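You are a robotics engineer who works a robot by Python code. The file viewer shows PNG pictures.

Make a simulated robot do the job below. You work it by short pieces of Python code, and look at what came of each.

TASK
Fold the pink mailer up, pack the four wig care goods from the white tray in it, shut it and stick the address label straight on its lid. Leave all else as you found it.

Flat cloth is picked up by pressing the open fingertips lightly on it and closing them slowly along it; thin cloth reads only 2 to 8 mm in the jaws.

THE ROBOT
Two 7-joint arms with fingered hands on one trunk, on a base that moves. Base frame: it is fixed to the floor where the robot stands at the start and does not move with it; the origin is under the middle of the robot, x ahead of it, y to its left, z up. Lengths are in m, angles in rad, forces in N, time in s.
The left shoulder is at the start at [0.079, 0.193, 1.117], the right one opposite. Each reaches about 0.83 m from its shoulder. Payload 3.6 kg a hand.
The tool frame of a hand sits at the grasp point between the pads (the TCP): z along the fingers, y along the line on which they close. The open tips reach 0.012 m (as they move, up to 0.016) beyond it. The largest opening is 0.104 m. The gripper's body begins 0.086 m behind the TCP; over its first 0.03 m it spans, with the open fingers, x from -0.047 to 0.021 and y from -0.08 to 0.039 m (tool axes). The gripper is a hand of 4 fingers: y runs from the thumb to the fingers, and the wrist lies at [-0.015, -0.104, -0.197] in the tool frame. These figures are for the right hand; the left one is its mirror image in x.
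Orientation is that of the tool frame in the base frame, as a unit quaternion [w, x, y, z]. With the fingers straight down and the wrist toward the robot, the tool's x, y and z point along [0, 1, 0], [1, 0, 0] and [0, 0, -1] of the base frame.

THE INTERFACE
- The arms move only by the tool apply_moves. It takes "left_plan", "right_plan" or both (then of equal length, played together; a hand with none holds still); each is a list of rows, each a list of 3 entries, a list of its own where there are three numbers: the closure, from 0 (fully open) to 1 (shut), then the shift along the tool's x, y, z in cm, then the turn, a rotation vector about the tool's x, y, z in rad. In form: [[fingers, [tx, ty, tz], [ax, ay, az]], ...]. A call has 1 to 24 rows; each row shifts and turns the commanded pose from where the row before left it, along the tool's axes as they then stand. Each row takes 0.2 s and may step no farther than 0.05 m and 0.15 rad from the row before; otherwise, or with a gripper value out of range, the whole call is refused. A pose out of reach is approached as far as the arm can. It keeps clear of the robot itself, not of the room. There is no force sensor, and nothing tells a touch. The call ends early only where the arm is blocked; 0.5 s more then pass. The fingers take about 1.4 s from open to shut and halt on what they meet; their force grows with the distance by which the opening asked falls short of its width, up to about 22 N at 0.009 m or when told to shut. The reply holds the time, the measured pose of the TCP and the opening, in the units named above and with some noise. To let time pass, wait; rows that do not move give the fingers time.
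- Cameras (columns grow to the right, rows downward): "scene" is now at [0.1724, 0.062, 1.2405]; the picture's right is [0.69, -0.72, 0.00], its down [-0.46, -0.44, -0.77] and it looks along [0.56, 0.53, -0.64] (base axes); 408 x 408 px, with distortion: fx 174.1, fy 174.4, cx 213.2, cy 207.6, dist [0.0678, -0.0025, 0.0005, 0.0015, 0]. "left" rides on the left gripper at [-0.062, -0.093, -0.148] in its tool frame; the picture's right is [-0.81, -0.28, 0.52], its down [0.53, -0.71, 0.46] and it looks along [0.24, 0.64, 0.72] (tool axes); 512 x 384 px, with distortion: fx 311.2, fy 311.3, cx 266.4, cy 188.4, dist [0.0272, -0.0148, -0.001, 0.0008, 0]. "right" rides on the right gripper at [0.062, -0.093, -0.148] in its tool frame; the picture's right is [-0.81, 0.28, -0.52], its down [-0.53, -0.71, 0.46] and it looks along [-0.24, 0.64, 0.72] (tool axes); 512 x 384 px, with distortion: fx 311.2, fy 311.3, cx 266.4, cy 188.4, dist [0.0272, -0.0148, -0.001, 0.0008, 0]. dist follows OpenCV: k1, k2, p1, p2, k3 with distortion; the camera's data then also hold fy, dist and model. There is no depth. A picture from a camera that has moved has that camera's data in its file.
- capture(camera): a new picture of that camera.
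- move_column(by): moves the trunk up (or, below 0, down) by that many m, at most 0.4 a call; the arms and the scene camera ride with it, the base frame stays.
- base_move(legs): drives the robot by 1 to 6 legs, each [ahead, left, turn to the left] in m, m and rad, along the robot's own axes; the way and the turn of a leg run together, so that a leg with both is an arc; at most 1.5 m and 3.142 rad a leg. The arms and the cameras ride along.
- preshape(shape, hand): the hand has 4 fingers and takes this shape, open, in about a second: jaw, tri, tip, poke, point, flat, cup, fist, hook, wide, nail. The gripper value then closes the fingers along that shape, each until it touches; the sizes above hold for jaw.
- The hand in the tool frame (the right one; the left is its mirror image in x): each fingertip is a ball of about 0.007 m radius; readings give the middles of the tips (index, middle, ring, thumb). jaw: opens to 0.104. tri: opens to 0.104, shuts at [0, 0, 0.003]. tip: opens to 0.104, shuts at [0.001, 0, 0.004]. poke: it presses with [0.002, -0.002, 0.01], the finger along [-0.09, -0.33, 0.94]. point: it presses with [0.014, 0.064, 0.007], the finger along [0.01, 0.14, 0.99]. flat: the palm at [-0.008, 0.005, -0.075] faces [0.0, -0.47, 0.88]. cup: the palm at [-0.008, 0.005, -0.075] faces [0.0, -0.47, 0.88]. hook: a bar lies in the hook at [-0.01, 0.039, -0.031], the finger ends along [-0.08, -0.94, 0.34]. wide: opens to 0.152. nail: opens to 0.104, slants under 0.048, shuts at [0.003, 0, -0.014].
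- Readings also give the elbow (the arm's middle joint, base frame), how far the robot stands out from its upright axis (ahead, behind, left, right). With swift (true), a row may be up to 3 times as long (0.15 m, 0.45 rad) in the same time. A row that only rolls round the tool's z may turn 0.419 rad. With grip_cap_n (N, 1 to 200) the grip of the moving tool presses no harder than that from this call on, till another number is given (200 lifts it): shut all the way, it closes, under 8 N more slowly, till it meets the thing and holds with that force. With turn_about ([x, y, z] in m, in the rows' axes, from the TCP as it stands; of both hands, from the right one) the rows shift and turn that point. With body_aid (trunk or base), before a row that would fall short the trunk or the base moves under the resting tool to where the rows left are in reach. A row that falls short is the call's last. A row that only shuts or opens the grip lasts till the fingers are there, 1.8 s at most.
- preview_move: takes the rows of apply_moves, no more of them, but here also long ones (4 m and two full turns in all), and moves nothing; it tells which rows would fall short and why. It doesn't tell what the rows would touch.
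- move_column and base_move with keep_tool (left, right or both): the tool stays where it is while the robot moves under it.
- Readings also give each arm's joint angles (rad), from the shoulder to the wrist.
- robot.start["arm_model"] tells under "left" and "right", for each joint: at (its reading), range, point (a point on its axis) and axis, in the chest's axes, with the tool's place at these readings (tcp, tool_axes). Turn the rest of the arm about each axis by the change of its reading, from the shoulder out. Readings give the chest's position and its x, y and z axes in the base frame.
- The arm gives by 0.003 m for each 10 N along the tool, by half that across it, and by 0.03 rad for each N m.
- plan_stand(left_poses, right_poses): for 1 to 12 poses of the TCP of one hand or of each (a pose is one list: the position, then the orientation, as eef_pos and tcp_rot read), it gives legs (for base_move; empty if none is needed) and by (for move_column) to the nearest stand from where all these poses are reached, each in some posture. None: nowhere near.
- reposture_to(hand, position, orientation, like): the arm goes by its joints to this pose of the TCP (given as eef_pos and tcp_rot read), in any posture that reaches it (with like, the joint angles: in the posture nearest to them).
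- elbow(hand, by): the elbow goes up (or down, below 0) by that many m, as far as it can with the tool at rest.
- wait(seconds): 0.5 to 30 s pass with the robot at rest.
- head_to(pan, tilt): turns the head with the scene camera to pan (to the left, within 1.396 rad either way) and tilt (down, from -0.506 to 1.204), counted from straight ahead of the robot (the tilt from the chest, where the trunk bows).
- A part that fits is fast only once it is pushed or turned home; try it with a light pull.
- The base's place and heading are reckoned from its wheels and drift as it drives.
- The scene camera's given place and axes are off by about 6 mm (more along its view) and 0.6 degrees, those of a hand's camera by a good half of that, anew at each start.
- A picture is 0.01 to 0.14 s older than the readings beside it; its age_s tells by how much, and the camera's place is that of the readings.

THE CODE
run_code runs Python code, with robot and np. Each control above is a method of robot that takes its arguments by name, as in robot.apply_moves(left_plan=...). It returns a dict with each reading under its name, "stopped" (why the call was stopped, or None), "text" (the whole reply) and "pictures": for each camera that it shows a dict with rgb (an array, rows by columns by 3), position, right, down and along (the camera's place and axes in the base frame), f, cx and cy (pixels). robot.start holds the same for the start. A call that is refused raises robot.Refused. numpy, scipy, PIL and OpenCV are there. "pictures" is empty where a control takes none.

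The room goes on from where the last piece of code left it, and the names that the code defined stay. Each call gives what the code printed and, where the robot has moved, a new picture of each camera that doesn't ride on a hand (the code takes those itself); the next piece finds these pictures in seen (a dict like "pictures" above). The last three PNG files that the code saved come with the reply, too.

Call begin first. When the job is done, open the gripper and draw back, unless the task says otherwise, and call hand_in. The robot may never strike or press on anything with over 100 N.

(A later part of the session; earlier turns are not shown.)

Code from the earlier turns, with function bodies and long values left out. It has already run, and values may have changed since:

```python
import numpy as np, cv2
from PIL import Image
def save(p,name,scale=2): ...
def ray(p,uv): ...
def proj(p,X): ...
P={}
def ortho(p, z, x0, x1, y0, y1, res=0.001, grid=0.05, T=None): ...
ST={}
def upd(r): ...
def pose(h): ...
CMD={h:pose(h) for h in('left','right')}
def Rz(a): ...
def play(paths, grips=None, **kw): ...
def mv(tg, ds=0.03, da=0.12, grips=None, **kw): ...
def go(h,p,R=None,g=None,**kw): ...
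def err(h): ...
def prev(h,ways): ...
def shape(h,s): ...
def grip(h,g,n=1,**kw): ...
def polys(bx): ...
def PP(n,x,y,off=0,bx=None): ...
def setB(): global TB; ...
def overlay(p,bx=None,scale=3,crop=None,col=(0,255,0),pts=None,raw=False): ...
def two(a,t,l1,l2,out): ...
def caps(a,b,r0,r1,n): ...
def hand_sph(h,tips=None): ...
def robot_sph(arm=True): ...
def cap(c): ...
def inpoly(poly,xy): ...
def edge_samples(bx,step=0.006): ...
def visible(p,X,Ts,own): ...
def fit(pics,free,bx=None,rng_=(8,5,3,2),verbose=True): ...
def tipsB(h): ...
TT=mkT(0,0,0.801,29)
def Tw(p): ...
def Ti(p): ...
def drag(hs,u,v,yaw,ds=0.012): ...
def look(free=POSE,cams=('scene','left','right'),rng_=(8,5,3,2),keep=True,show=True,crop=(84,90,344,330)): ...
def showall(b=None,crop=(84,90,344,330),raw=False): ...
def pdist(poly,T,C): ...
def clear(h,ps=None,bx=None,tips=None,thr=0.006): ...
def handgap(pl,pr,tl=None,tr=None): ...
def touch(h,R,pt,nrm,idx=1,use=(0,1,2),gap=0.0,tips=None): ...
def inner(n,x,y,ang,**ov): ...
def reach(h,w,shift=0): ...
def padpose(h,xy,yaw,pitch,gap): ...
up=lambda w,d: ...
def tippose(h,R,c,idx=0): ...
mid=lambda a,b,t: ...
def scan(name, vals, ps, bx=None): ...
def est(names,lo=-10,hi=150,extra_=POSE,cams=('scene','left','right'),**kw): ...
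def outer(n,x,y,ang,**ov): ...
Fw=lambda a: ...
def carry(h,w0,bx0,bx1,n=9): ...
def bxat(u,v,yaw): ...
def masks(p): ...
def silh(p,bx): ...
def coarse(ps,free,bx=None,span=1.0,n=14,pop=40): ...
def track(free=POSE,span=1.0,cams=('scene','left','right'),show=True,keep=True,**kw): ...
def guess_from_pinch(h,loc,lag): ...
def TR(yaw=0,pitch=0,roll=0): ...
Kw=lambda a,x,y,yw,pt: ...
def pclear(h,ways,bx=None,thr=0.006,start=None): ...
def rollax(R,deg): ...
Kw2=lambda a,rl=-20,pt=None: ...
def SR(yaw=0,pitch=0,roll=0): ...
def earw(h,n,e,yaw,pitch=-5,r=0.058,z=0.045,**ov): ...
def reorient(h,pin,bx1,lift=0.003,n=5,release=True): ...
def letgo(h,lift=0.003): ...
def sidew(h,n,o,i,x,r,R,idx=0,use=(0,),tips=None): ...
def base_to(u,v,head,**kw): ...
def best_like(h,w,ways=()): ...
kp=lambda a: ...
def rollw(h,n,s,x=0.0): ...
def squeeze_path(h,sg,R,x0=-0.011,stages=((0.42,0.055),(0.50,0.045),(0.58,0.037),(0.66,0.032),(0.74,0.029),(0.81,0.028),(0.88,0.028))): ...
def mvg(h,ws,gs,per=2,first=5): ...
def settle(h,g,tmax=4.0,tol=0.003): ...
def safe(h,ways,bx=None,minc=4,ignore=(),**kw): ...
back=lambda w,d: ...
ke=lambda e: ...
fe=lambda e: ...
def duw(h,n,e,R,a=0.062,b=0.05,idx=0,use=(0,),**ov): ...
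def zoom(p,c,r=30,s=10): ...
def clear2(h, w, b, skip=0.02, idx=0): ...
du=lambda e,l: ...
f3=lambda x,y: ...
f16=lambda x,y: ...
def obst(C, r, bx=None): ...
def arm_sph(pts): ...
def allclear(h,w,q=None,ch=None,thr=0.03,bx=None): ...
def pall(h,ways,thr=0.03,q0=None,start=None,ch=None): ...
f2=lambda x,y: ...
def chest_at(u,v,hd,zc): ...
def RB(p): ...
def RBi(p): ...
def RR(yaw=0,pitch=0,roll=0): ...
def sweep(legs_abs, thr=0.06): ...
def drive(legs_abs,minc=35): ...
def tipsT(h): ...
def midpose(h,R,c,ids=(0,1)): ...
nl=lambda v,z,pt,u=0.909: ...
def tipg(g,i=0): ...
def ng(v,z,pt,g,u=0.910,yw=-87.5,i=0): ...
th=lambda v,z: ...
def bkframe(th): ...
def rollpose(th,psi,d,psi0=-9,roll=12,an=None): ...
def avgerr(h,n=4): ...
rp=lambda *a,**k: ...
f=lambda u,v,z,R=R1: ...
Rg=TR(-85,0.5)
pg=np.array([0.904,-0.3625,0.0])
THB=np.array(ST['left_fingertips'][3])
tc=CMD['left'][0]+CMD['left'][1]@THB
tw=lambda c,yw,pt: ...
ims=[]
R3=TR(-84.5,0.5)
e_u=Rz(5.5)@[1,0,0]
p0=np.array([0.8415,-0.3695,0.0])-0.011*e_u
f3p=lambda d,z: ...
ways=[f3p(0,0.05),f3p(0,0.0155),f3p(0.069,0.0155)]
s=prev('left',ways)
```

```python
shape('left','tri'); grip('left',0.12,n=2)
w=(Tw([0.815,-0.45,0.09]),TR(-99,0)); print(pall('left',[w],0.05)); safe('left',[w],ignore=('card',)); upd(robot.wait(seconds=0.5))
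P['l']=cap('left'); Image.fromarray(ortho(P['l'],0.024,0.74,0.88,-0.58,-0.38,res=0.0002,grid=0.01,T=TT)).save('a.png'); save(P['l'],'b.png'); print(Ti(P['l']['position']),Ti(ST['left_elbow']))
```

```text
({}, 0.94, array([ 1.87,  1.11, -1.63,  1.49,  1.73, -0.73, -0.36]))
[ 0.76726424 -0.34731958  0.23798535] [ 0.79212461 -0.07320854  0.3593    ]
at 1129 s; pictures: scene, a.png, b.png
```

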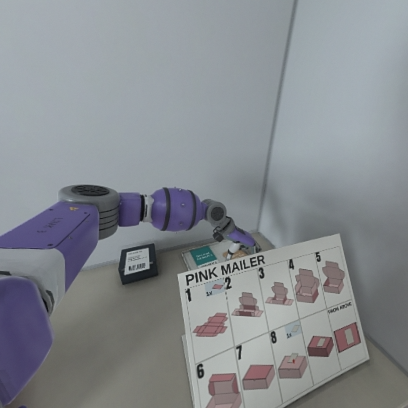

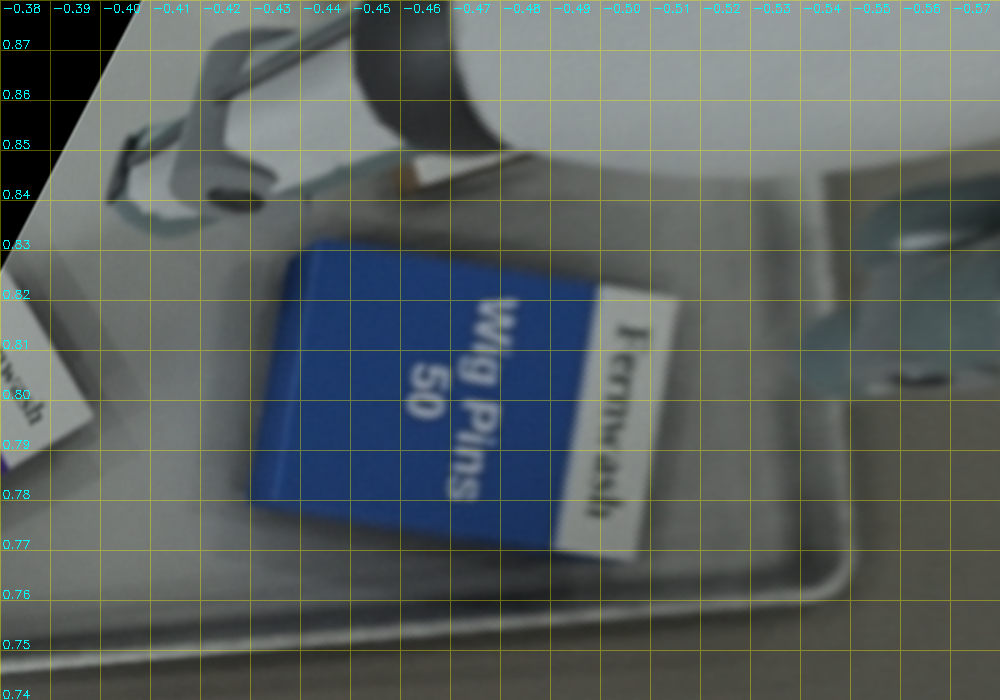

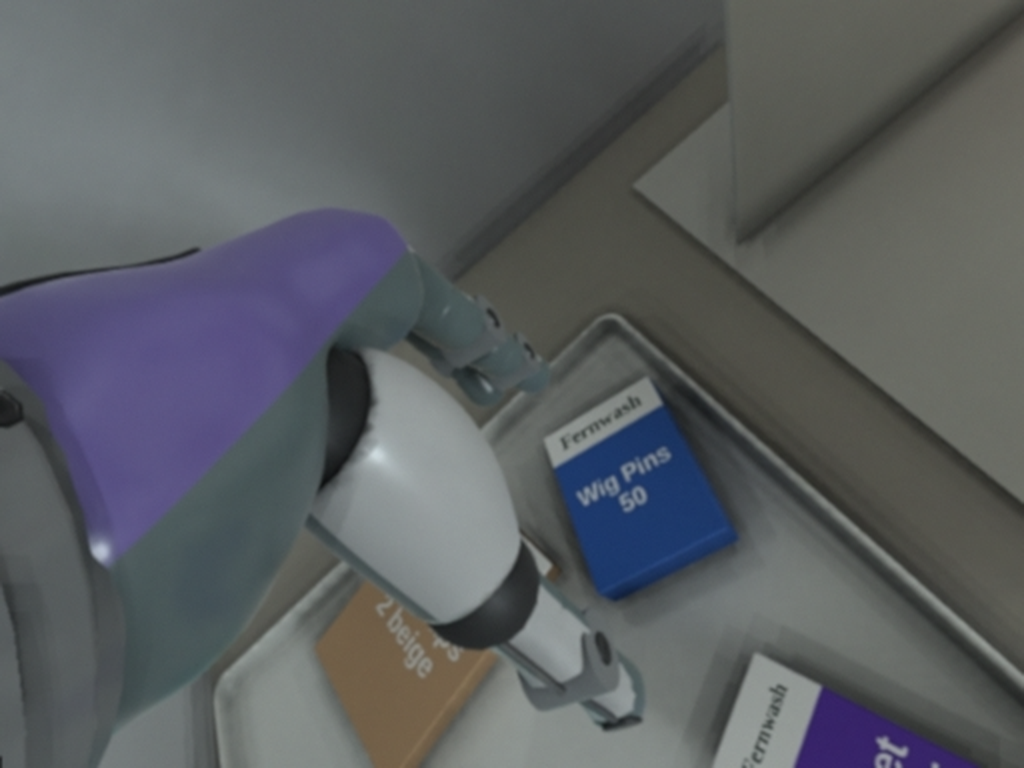

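```python
Rp=TR(-99,0.5); pp=np.array([0.797,-0.4745,0.0175])
print(pall('left',[(Tw(pp+[0,0,0.03]),Rp),(Tw(pp),Rp)],0.04))
mv({'left':[(Tw(pp+[0,0,0.03]),Rp)]}); mv({'left':[(Tw(pp),Rp)]},ds=0.008); print(err('left')[0],tipsT('left')[[0,1,3]])
grip('left',1.0,grip_cap_n=15); upd(robot.wait(seconds=0.6)); print(ST['left_width'],tipsT('left')[[0,1,3]],err('left')[0])
go('left',*up(CMD['left'],0.035),ds=0.008); print(ST['left_width'])
Rt=TR(-84.7,0.5); e_u=Rz(5.3)@[1,0,0]; E0=np.array([0.904,-0.3655,0.0])   # middle of the free edge
tl=lambda d,z,R=Rt:(Tw(E0+(d-0.0295)*e_u+[0,0,0.0175+z]),R)
mv({'left':[tl(-0.010,0.035)]}); mv({'left':[tl(-0.010,0.006)]},ds=0.008); upd(robot.wait(seconds=0.5))
P['l']=cap('left'); save(P['l'],'b.png'); Image.fromarray(np.hstack([ortho(P['l'],z,0.80,0.96,-0.44,-0.28,res=0.00025,grid=0.01,T=TT) for z in(0.007,0.028)])).save('a.png'); print(Ti(pose('left')[0]),ST['left_width'])
```

```text
({'table': ('f0', 5, 1), 'prop': ('cam', 30, 1)}, 0.8, array([ 1.82,  0.98, -1.76,  1.37,  1.77, -0.54, -0.39]))
[0.5 3.5 2.2] [[ 0.7841 -0.5187  0.0138]
 [ 0.8001 -0.5257  0.0163]
 [ 0.8076 -0.4186  0.0167]]
0.0759 [[ 0.785  -0.5158  0.0136]
 [ 0.8018 -0.5164  0.0157]
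 [ 0.8047 -0.4308  0.0165]] [0.6 3.6 2. ]
0.0763
[ 0.86625137 -0.36686459  0.0258    ] 0.076
at 1137 s; pictures: scene, b.png, a.png
```

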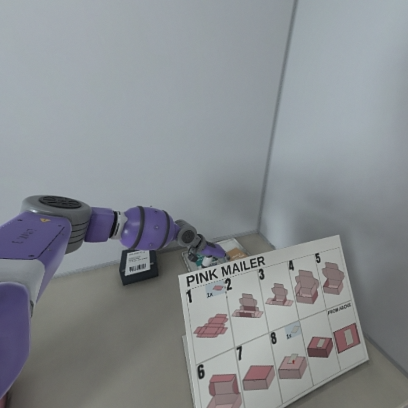

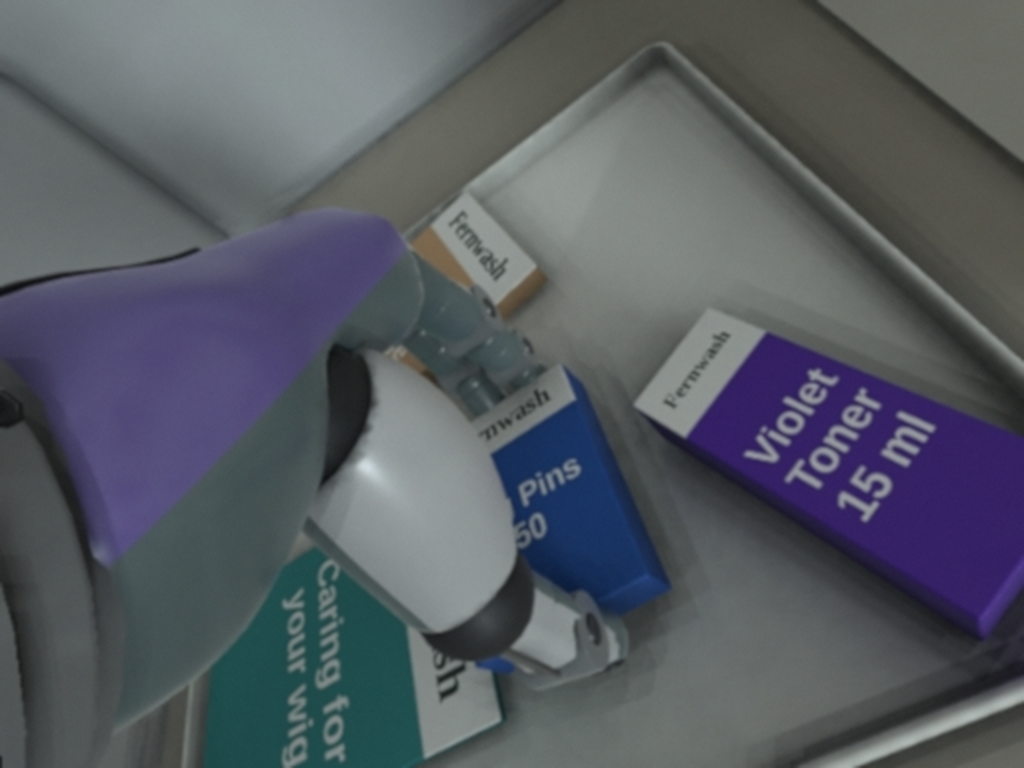

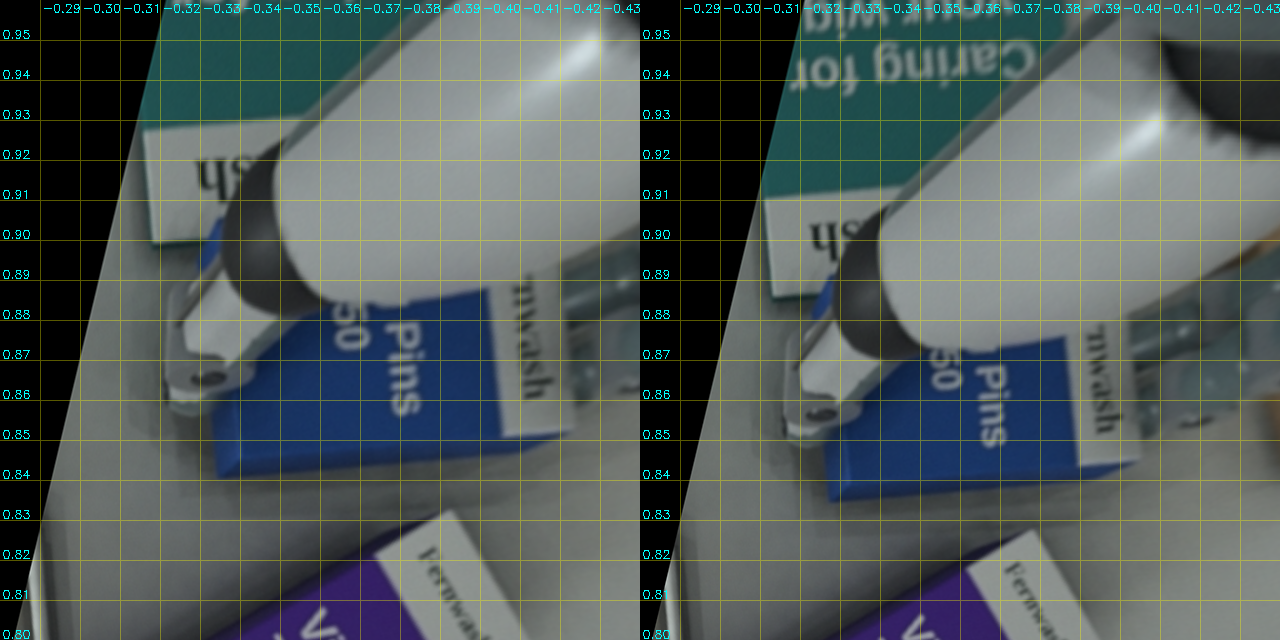

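```python
EDG=Rt.T@(TT[:3,:3]@(0.0295*e_u+[0,0,-0.0175]))     # lower front edge of the box, in the tool frame (z relative to pick height)
def te(d,z,b=0):
    R=TR(-84.7,0.5,b); return (Tw(E0+d*e_u+[0,0,z])-R@EDG,R)
for z in(0.002,0.0005,-0.001):
    mv({'left':[te(-0.004,z)]},ds=0.003); print(z,avgerr('left',3))
```

```text
0.002 [0.14 1.24 1.7 ]
0.0005 [1.53 1.61 0.9 ]
-0.001 [1.98 2.43 2.8 ]
at 1144 s; pictures: scene
```

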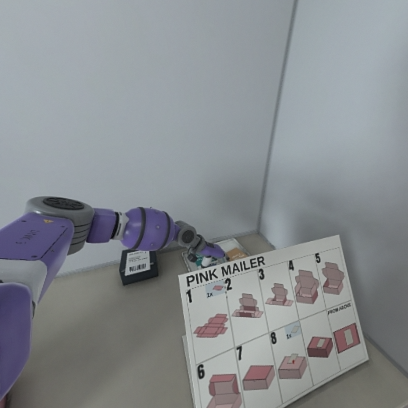

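```python
L=0.1235
def arc(th,m,b=0): 
    t=np.radians(th); return te(L*(1-np.cos(t))-0.003*np.sin(t)+m,L*np.sin(t)+0.0007,b)
mv({'left':[te(-0.004,0.0008)]},ds=0.003); mv({'left':[te(0.006,0.0007)]},ds=0.002)
print(mv({'left':[arc(1.5,0.0075),arc(5,0.009),arc(12,0.011),arc(20,0.012)]},ds=0.003),ST['left_width'],err('left')[0])
upd(robot.head_to(pan=0.6,tilt=0.2))
P['l']=cap('left'); save(P['l'],'b.png'); P['s']=cap('scene'); Image.fromarray(zoom(P['s'],proj(P['s'],Tw([0.93,-0.36,0.03]))[0],40,10)).save('a.png')
```

```text
True 0.0762 [-0.2  2.4  3. ]
at 1151 s; pictures: scene, b.png, a.png
```

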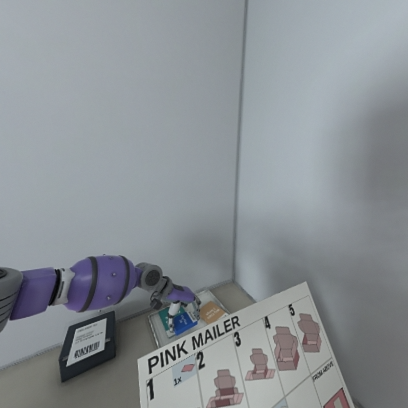

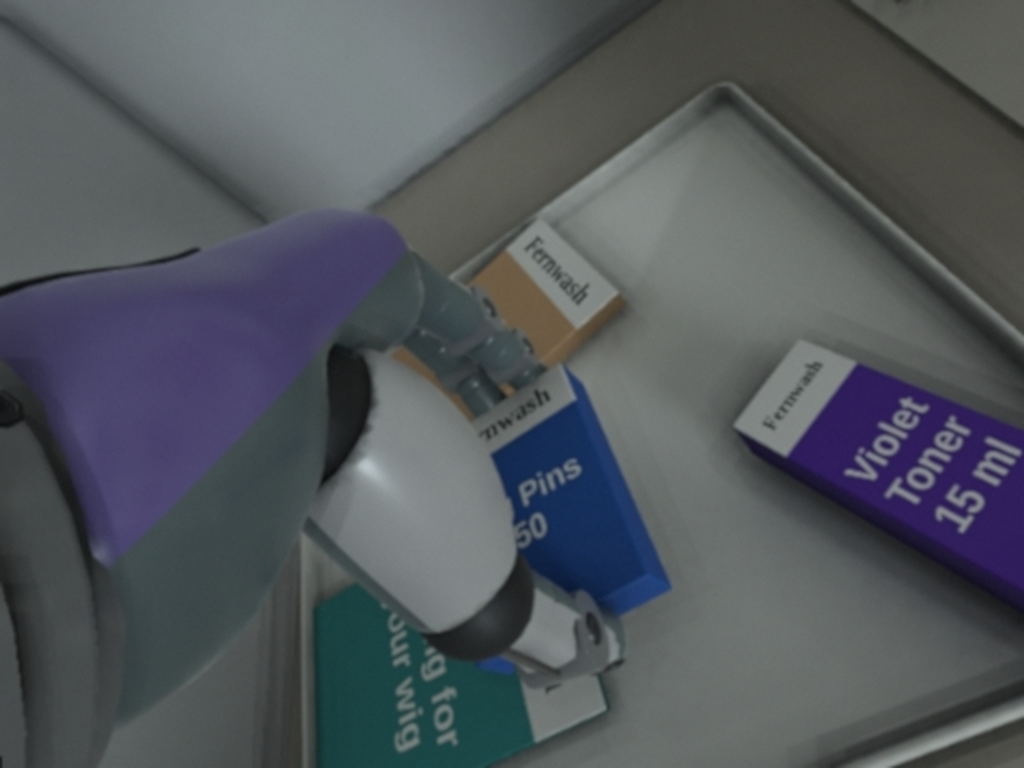

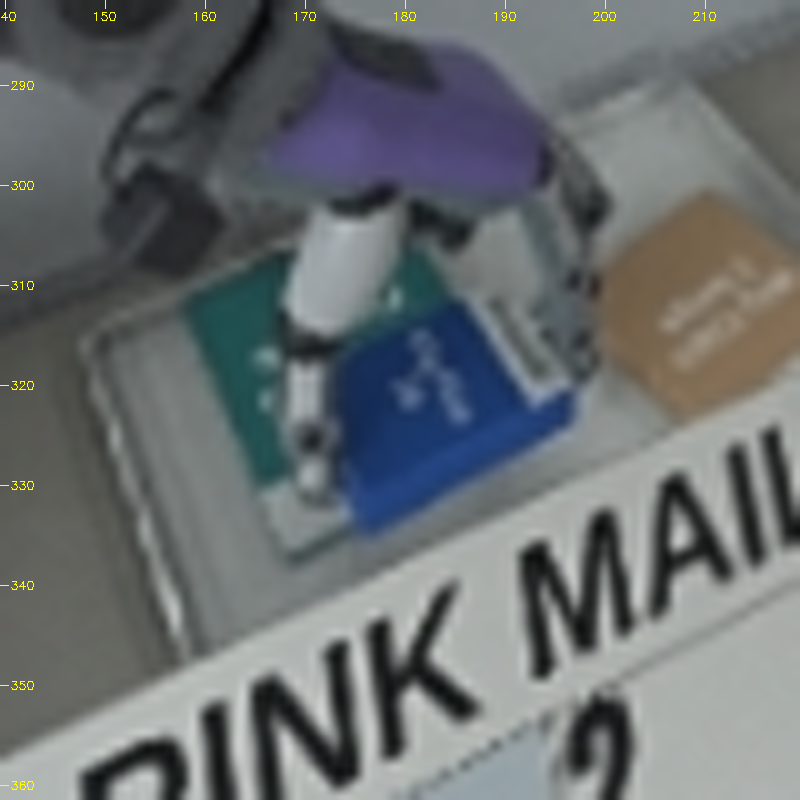

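```python
Image.fromarray(np.hstack([ortho(P['l'],0.007,0.74,1.08,-0.58,-0.26,res=0.0004,grid=0.02,T=TT),ortho(P['s'],0.007,0.74,1.08,-0.58,-0.26,res=0.0004,grid=0.02,T=TT)])).save('a.png')
pl,Rl=pose('left')
# corners of the held box in the tool frame, from the hand picture (top face at known tool z)
def ontool(p,uv,zt):
    d=Rl.T@ray(p,[uv])[0]; o=Rl.T@(p['position']-pl); return o+d*(zt-o[2])/d[2]
for zt in(-0.004,-0.002,0.0): print(zt,[np.round(ontool(P['l'],f2(*uv),zt),4) for uv in((562,365),(647,577),(478,662))])
for zt in(0.014,0.016): print(zt,[np.round(ontool(P['l'],f2(*uv),zt),4) for uv in((581,380),(670,590),(513,671))])
```

```text
-0.004 [array([-0.0244,  0.0345, -0.004 ]), array([-0.0226, -0.0369, -0.004 ]), array([ 0.0284, -0.0357, -0.004 ])]
-0.002 [array([-0.0238,  0.0362, -0.002 ]), array([-0.0221, -0.0362, -0.002 ]), array([ 0.0296, -0.0349, -0.002 ])]
0.0 [array([-0.0233,  0.038 ,  0.    ]), array([-0.0215, -0.0354,  0.    ]), array([ 0.0309, -0.0341,  0.    ])]
0.014 [array([-0.0236,  0.0399,  0.014 ]), array([-0.022 , -0.0358,  0.014 ]), array([ 0.0291, -0.0356,  0.014 ])]
0.016 [array([-0.0231,  0.0415,  0.016 ]), array([-0.0215, -0.0352,  0.016 ]), array([ 0.0302, -0.0349,  0.016 ])]
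at 1151 s; pictures: a.png
```

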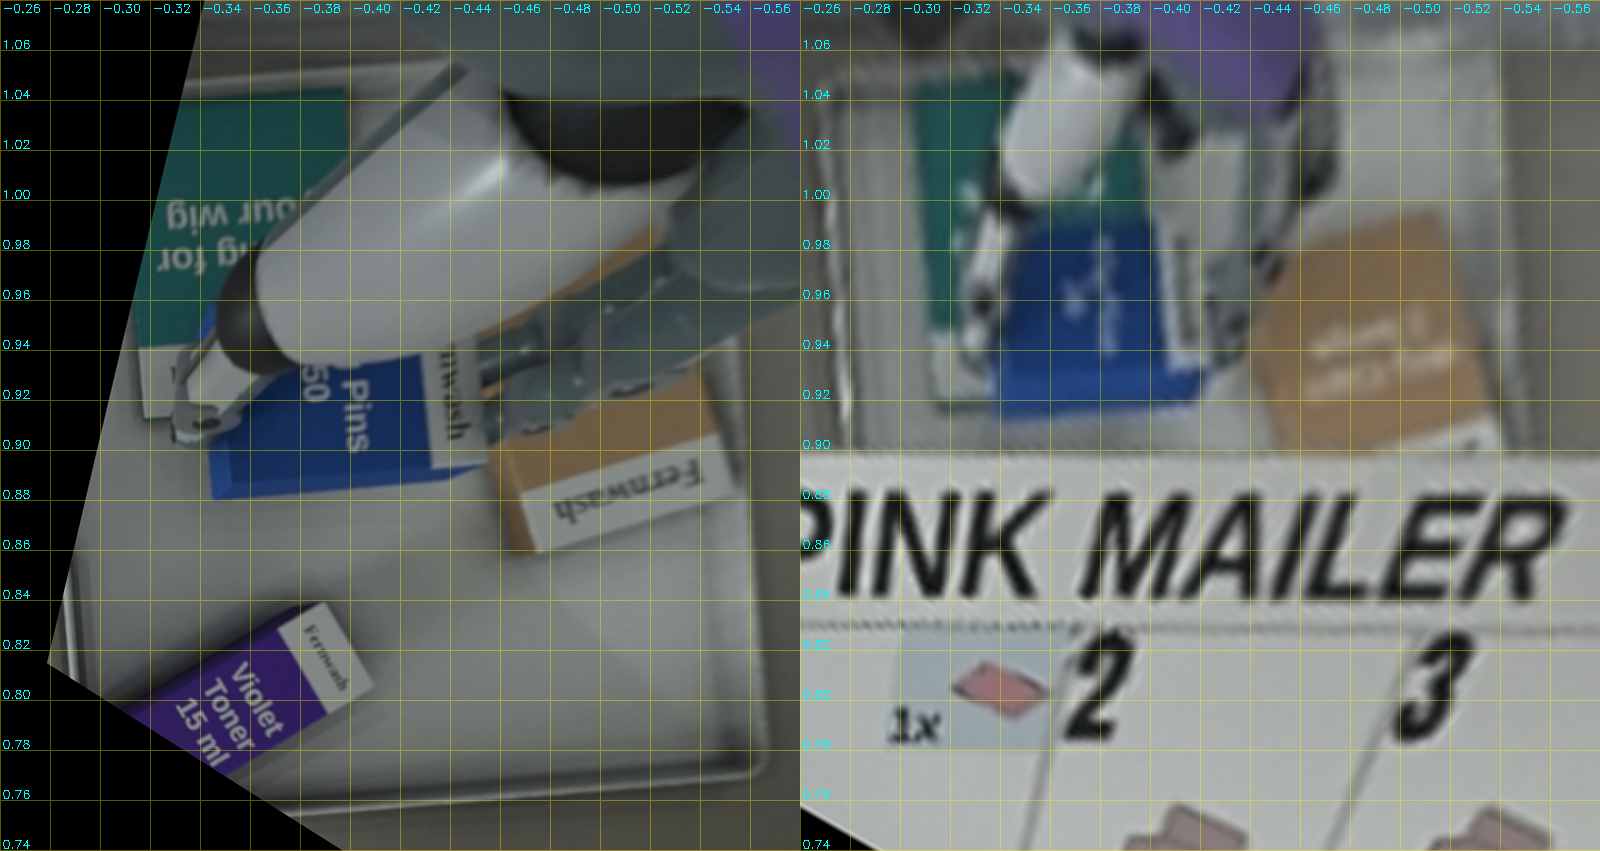

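```python
Rf=TR(-86,0.5); tf_=lambda u,z:(Tw([u,-0.478,0.0175+z]),Rf)
ways=[(Tw([0.86,-0.40,0.07]),Rf),tf_(0.800,0.045),tf_(0.800,0.002),tf_(0.764,0.002)]
print(pall('left',ways,0.04)); s=prev('left',ways); assert s.startswith('every'),s
mv({'left':ways[:2]}); mv({'left':[ways[2]]},ds=0.008); print(err('left')[0]); mv({'left':[ways[3]]},ds=0.004); print(err('left')[0])
mv({'left':[tf_(0.770,0.045),(Tw([0.84,-0.34,0.10]),Rt)]},ds=0.02); upd(robot.wait(seconds=0.5))
P['l']=cap('left'); P['s']=cap('scene'); print(ST['left_width'])
Image.fromarray(np.hstack([ortho(P['l'],0.007,0.70,1.10,-0.58,-0.26,res=0.0004,grid=0.02,T=TT),ortho(P['s'],0.007,0.70,1.10,-0.58,-0.26,res=0.0004,grid=0.02,T=TT)])).save('a.png')
```

```text
({'table': ('f0', 7, 2), 'prop': ('cam', 19, 3), 'card': ('cam', 37, 3)}, 0.8, array([ 1.8 ,  0.99, -1.76,  1.58,  1.15, -0.55,  0.42]))
[0.9 2.5 1.9]
[1.2 2.7 1.6]
0.0764
at 1160 s; pictures: scene, a.png
```

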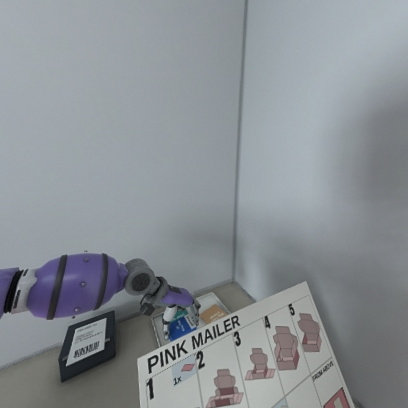

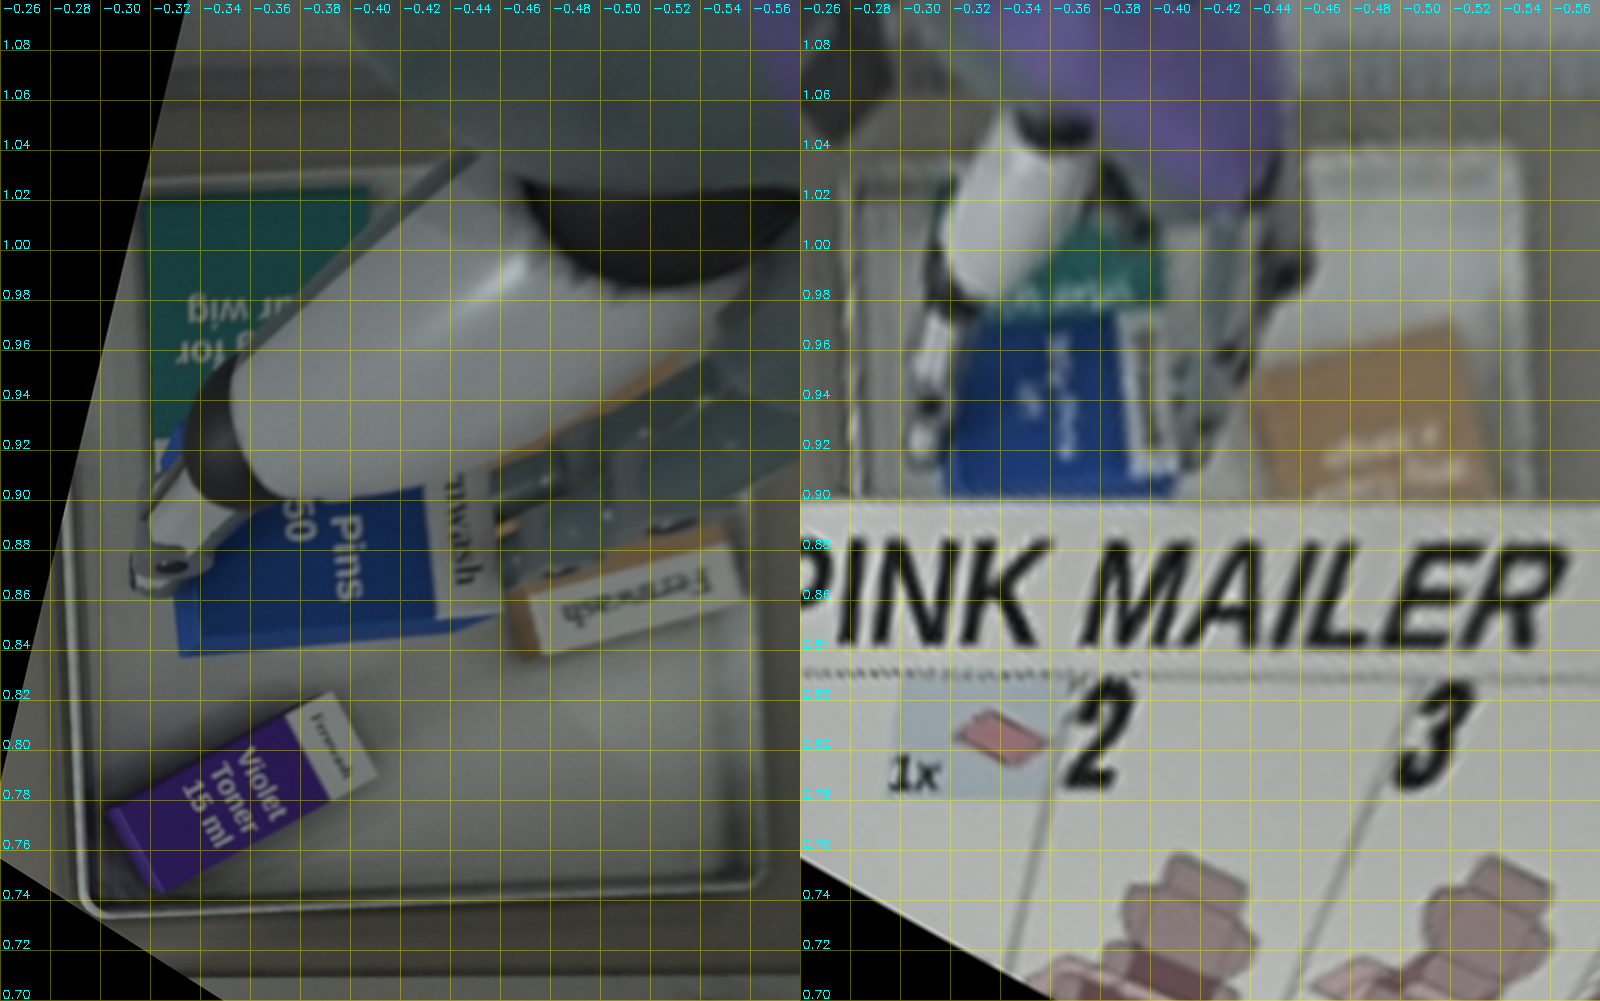

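```python
import inspect
print(E0,e_u,EDG)
print(pose('left'))
```

```text
[ 0.904  -0.3655  0.    ] [0.9957247  0.09237059 0.        ] [ 0.0295     -0.00015271  0.01749933]
(array([0.8998, 0.1108, 0.8998]), array([[ 0.82470956,  0.56555411,  0.00164253],
       [ 0.5655301 , -0.82463953, -0.01205588],
       [-0.00546376,  0.0108715 , -0.99992598]]))
at 1160 s; pictures: none, as the robot has not moved
```

```python
P['s']=cap('scene'); P['l']=cap('left')
from PIL import Image
Image.fromarray(cv2.resize(P['s']['rgb'],None,fx=2.2,fy=2.2,interpolation=cv2.INTER_CUBIC)).save('a.png')
Image.fromarray(cv2.resize(P['l']['rgb'],None,fx=2,fy=2,interpolation=cv2.INTER_CUBIC)).save('b.png')
Image.fromarray(ortho(P['l'],0.007,0.70,1.10,-0.62,-0.22,0.0005,0.05,T=TT)).save('c.png')
```

```text
at 1160 s; pictures: a.png, b.png, c.png
```

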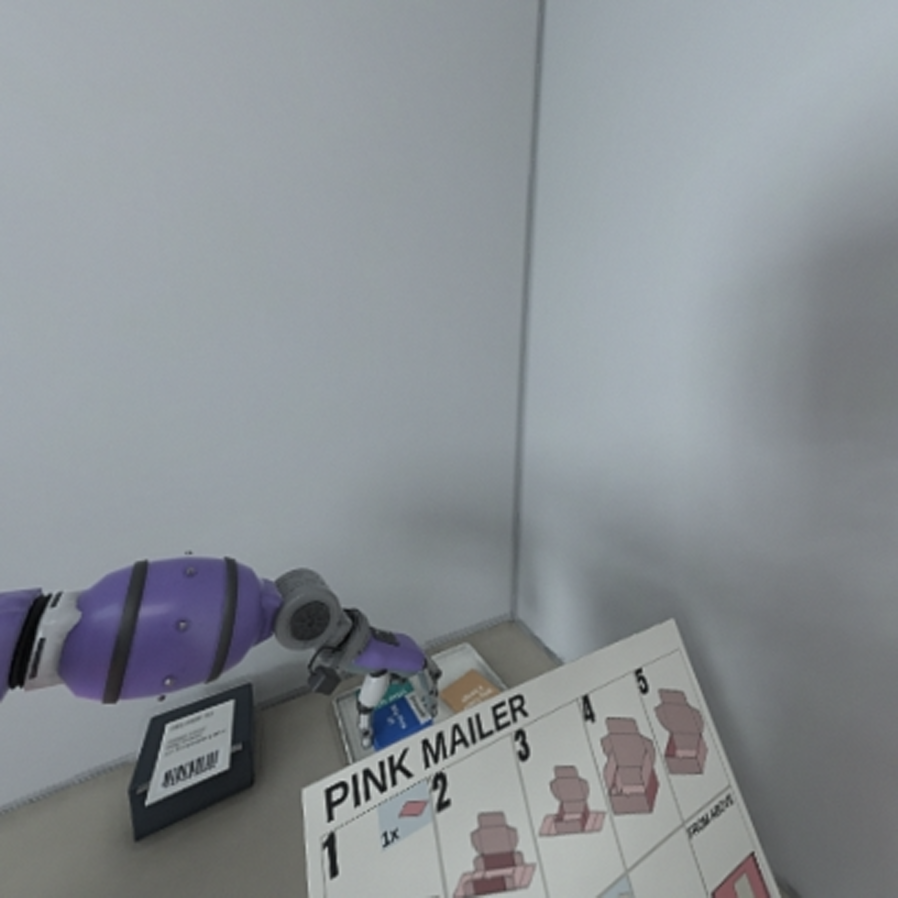

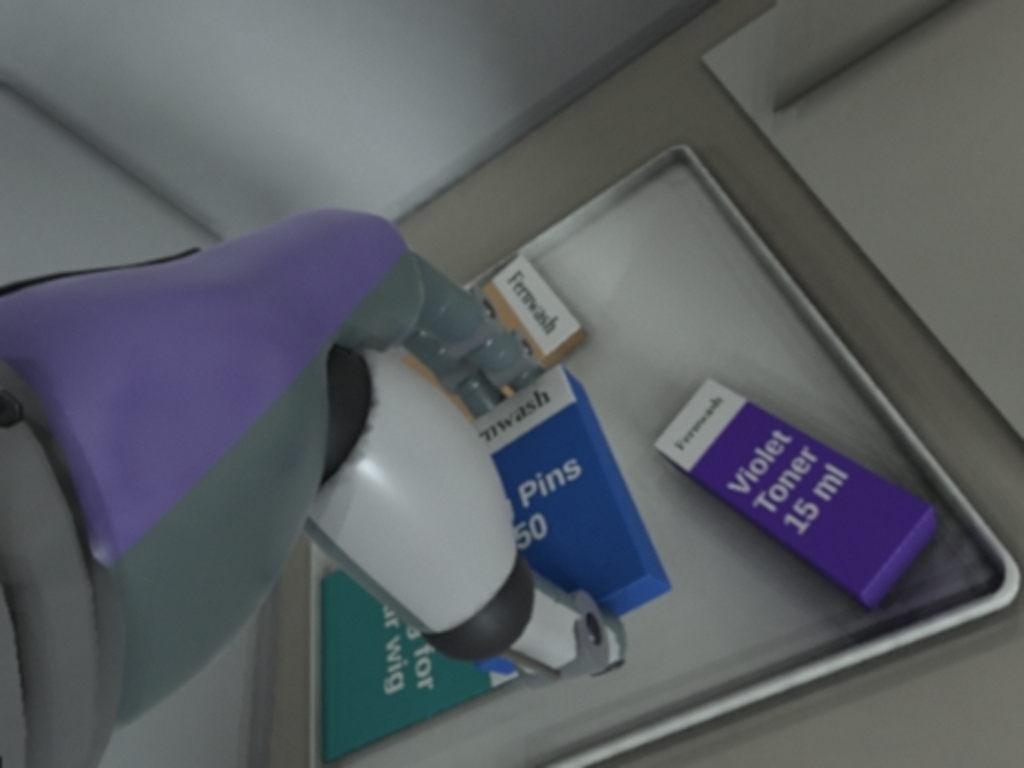

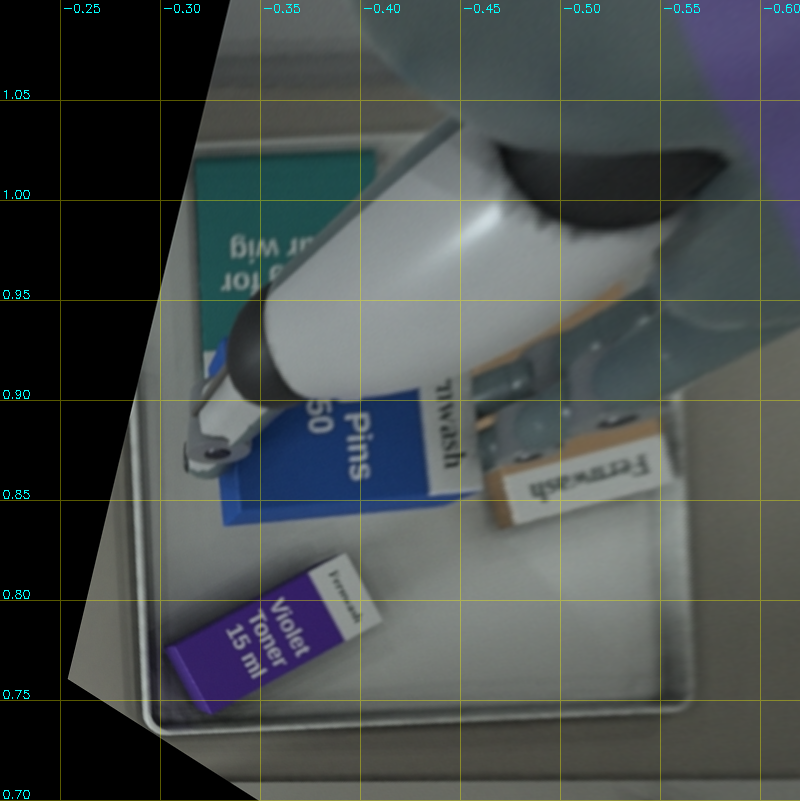

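```python
Image.fromarray(ortho(P['l'],0.007,0.90,1.05,-0.44,-0.29,0.00017,0.01,T=TT)).save('a.png')
Image.fromarray(ortho(P['l'],0.103,0.78,0.90,-0.40,-0.28,0.00014,0.01,T=TT)).save('b.png')
print(tipsT('left'), ST['left_gripper'] if 'left_gripper' in ST else [k for k in ST])
print(L)
```

```text
[[ 0.837  -0.3849  0.0946]
 [ 0.8541 -0.3821  0.0963]
 [ 0.8657 -0.3321  0.1656]
 [ 0.8367 -0.2986  0.0976]] ['stopped', 'text', 'clock', 'left_eef_pos', 'left_tcp_rot', 'left_width', 'left_shape', 'left_fingertips', 'left_joint angles', 'left_elbow', 'right_eef_pos', 'right_tcp_rot', 'right_width', 'right_shape', 'right_fingertips', 'right_joint angles', 'right_elbow', 'trunk travel left (down, up)', 'robot x, y, heading', 'stands out', 'chest position', 'chest axes', 'head pan, tilt', 'right hand out of reach, approached as far as the arm can', "right joints allow a turn about the tool's z of", 'cut short', "left joints allow a turn about the tool's z of", 'left hand out of reach, approached as far as the arm can']
0.1235
at 1160 s; pictures: a.png, b.png
```

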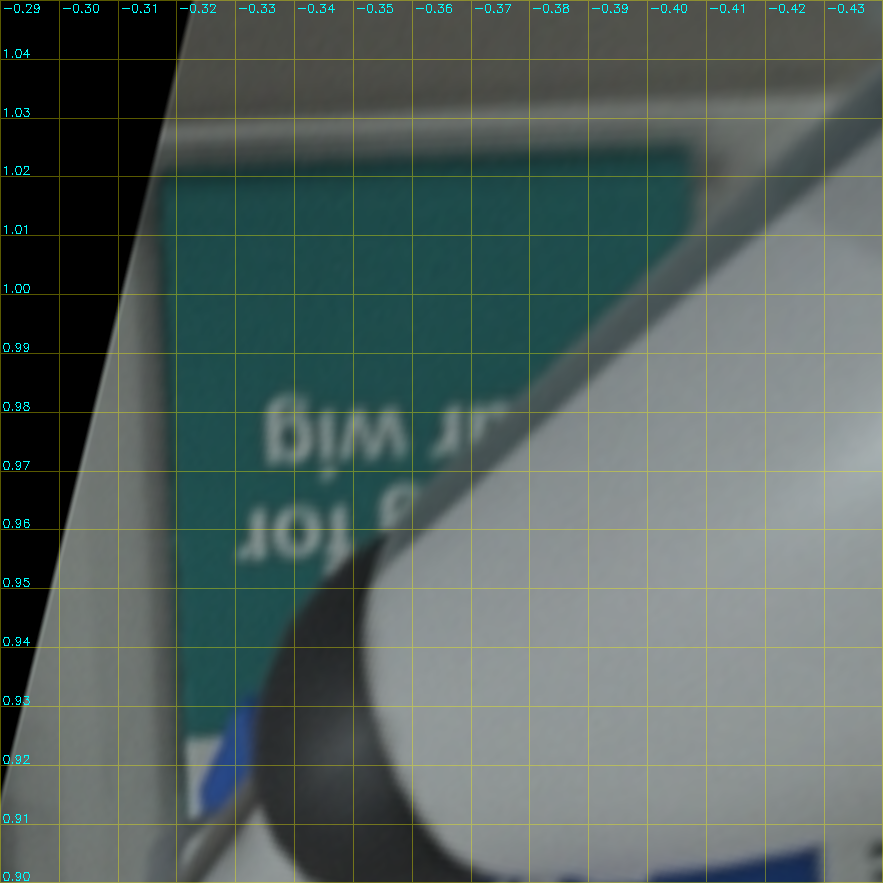

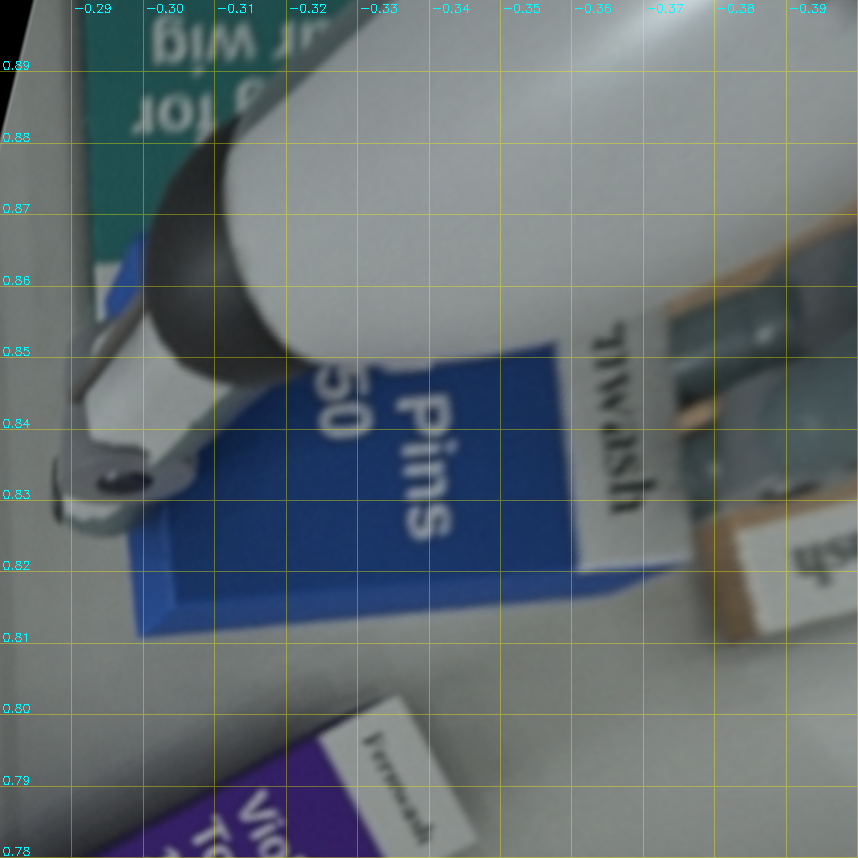

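```python
yb=3.0
e_u=np.array([np.cos(np.radians(yb)),np.sin(np.radians(yb)),0]); e_v=np.array([-e_u[1],e_u[0],0])
E0=np.array([0.9000,-0.3688,0])-0.007*e_v
def te(d,z,b=0):
    R=TR(-87,0.5,b); return (Tw(E0+d*e_u+[0,0,z])-R@EDG,R)
def arc(th,m,b=0):
    t=np.radians(th); return te(L*(1-np.cos(t))-0.003*np.sin(t)+m,L*np.sin(t)+0.0005,b)
ways=[te(-0.012,0.04),te(-0.012,0.0005),te(-0.004,0.0005),te(0,0.0005),te(0.004,0.0005),arc(4,0.007),arc(13,0.011,4),arc(25,0.015,10),arc(36,0.019,16),arc(42,0.022,20)]
for w in ways: print(np.round(Ti(w[0]),4), np.round(TT[:3,:3].T@w[1][:,2],2))
print(pall('left',ways,0.04))
print(go('left',*ways[0])); 
print(go('left',*te(-0.012,0.004),ds=0.012)); print(go('left',*ways[1],ds=0.002)); robot.wait(seconds=0.5)
print(avgerr('left')); print(tipsT('left'))
P['l']=cap('left'); save(P['l'],'a.png')
Image.fromarray(ortho(P['l'],0.007,0.80,1.05,-0.50,-0.25,0.0003,0.01,T=TT)).save('b.png')
```

```text
[ 0.8589 -0.378   0.0575] [ 0.   -0.01 -1.  ]
[ 0.8589 -0.378   0.018 ] [ 0.   -0.01 -1.  ]
[ 0.8669 -0.3775  0.018 ] [ 0.   -0.01 -1.  ]
[ 0.8709 -0.3773  0.018 ] [ 0.   -0.01 -1.  ]
[ 0.8749 -0.3771  0.018 ] [ 0.   -0.01 -1.  ]
[ 0.878  -0.377   0.0266] [ 0.   -0.01 -1.  ]
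[ 0.8832 -0.3767  0.0437] [ 0.07 -0.01 -1.  ]
[ 0.8936 -0.3762  0.0648] [ 0.17  0.   -0.98]
[ 0.908  -0.3755  0.0818] [ 0.28  0.01 -0.96]
[ 0.9184 -0.3749  0.0895] [ 0.34  0.01 -0.94]
({'table': ('f0', 5, 1)}, 0.75, array([ 1.96,  1.33, -1.8 ,  1.65,  1.13, -0.6 ,  0.04]))
True
True
True
[0.9  4.03 1.7 ]
[[ 0.8531 -0.4198  0.0141]
 [ 0.8718 -0.4176  0.0165]
 [ 0.8848 -0.3676  0.0854]
 [ 0.8579 -0.3328  0.0161]]
at 1165 s; pictures: scene, a.png, b.png
```

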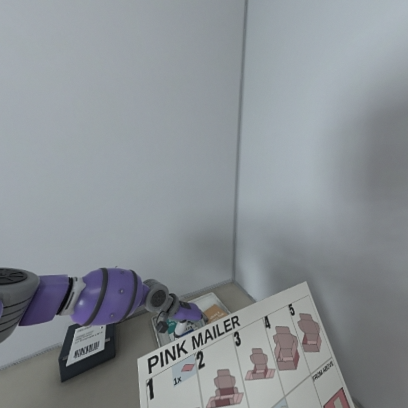

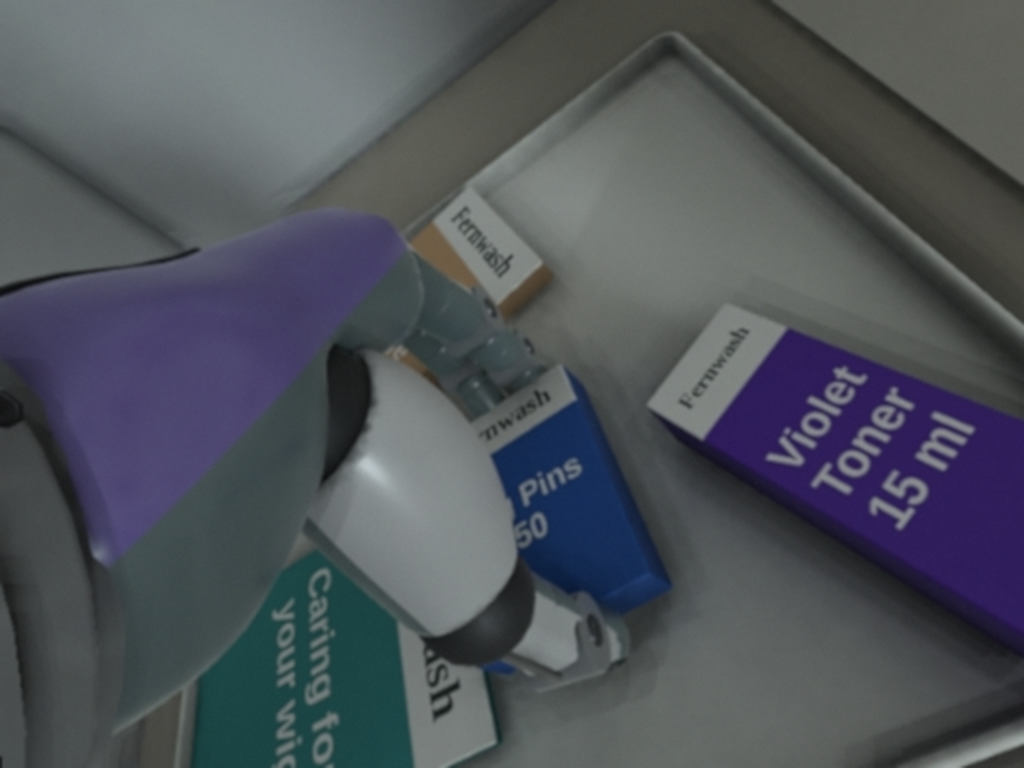

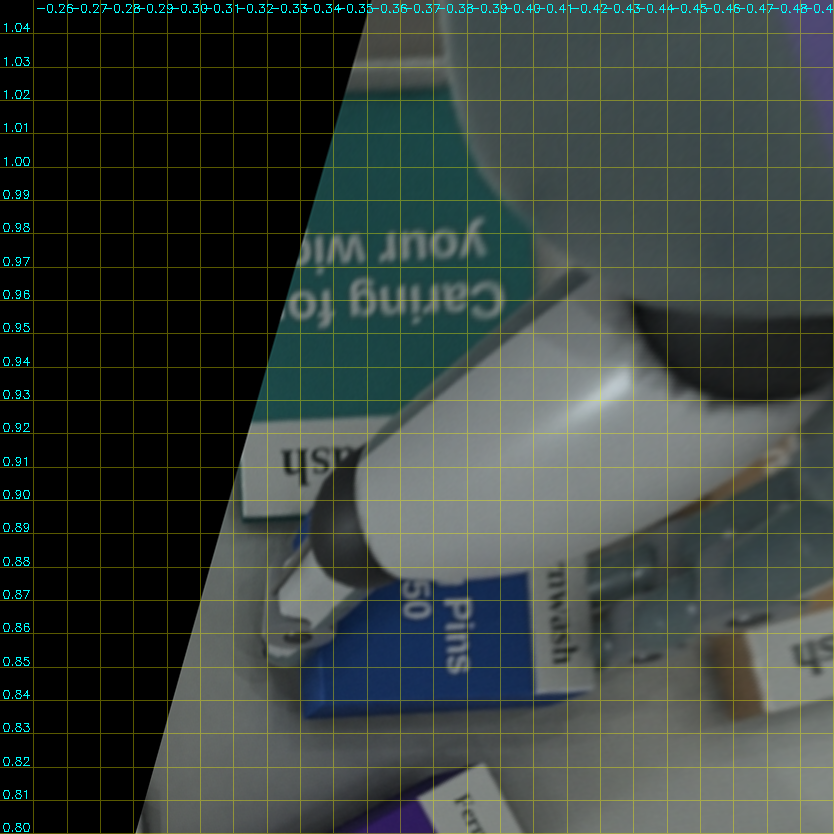

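```python
for z in [0.002,0.001,0.0,-0.001,-0.002]:
    go('left',*te(-0.012,z)); upd(robot.wait(seconds=0.5))
    print(z, avgerr('left'))
go('left',*te(-0.012,0.001))
```

```text
0.002 [0.93 3.27 2.2 ]
0.001 [0.13 2.45 2.9 ]
0.0 [0.39 2.51 2.15]
-0.001 [0.43 2.57 2.9 ]
-0.002 [0.23 2.31 3.78]
at 1181 s; pictures: scene
```

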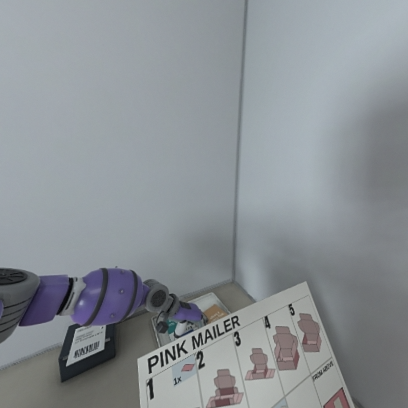

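```python
E0=E0-0.002*e_u
go('left',*te(-0.012,0.0001))
ps=[te(-0.008,0.0001),te(-0.004,0.0001),te(0,0.0001),te(0.004,0.0001),arc(3,0.008),arc(12,0.012,3),arc(24,0.016,9),arc(35,0.020,15),arc(42,0.023,20)]
t0=ST['clock']
print(play({'left':ps}), ST['clock']-t0)
P['l']=cap('left'); save(P['l'],'a.png')
P['s']=cap('scene')
Image.fromarray(zoom(P['s'],(185,315),45,9)).save('b.png')
print(err('left'), ST['left_width'])
```

```text
True 2.2000000000000455
(array([1.3, 2.5, 2.8]), array([-0.1,  0.1,  0.3])) 0.0777
at 1184 s; pictures: scene, a.png, b.png
```

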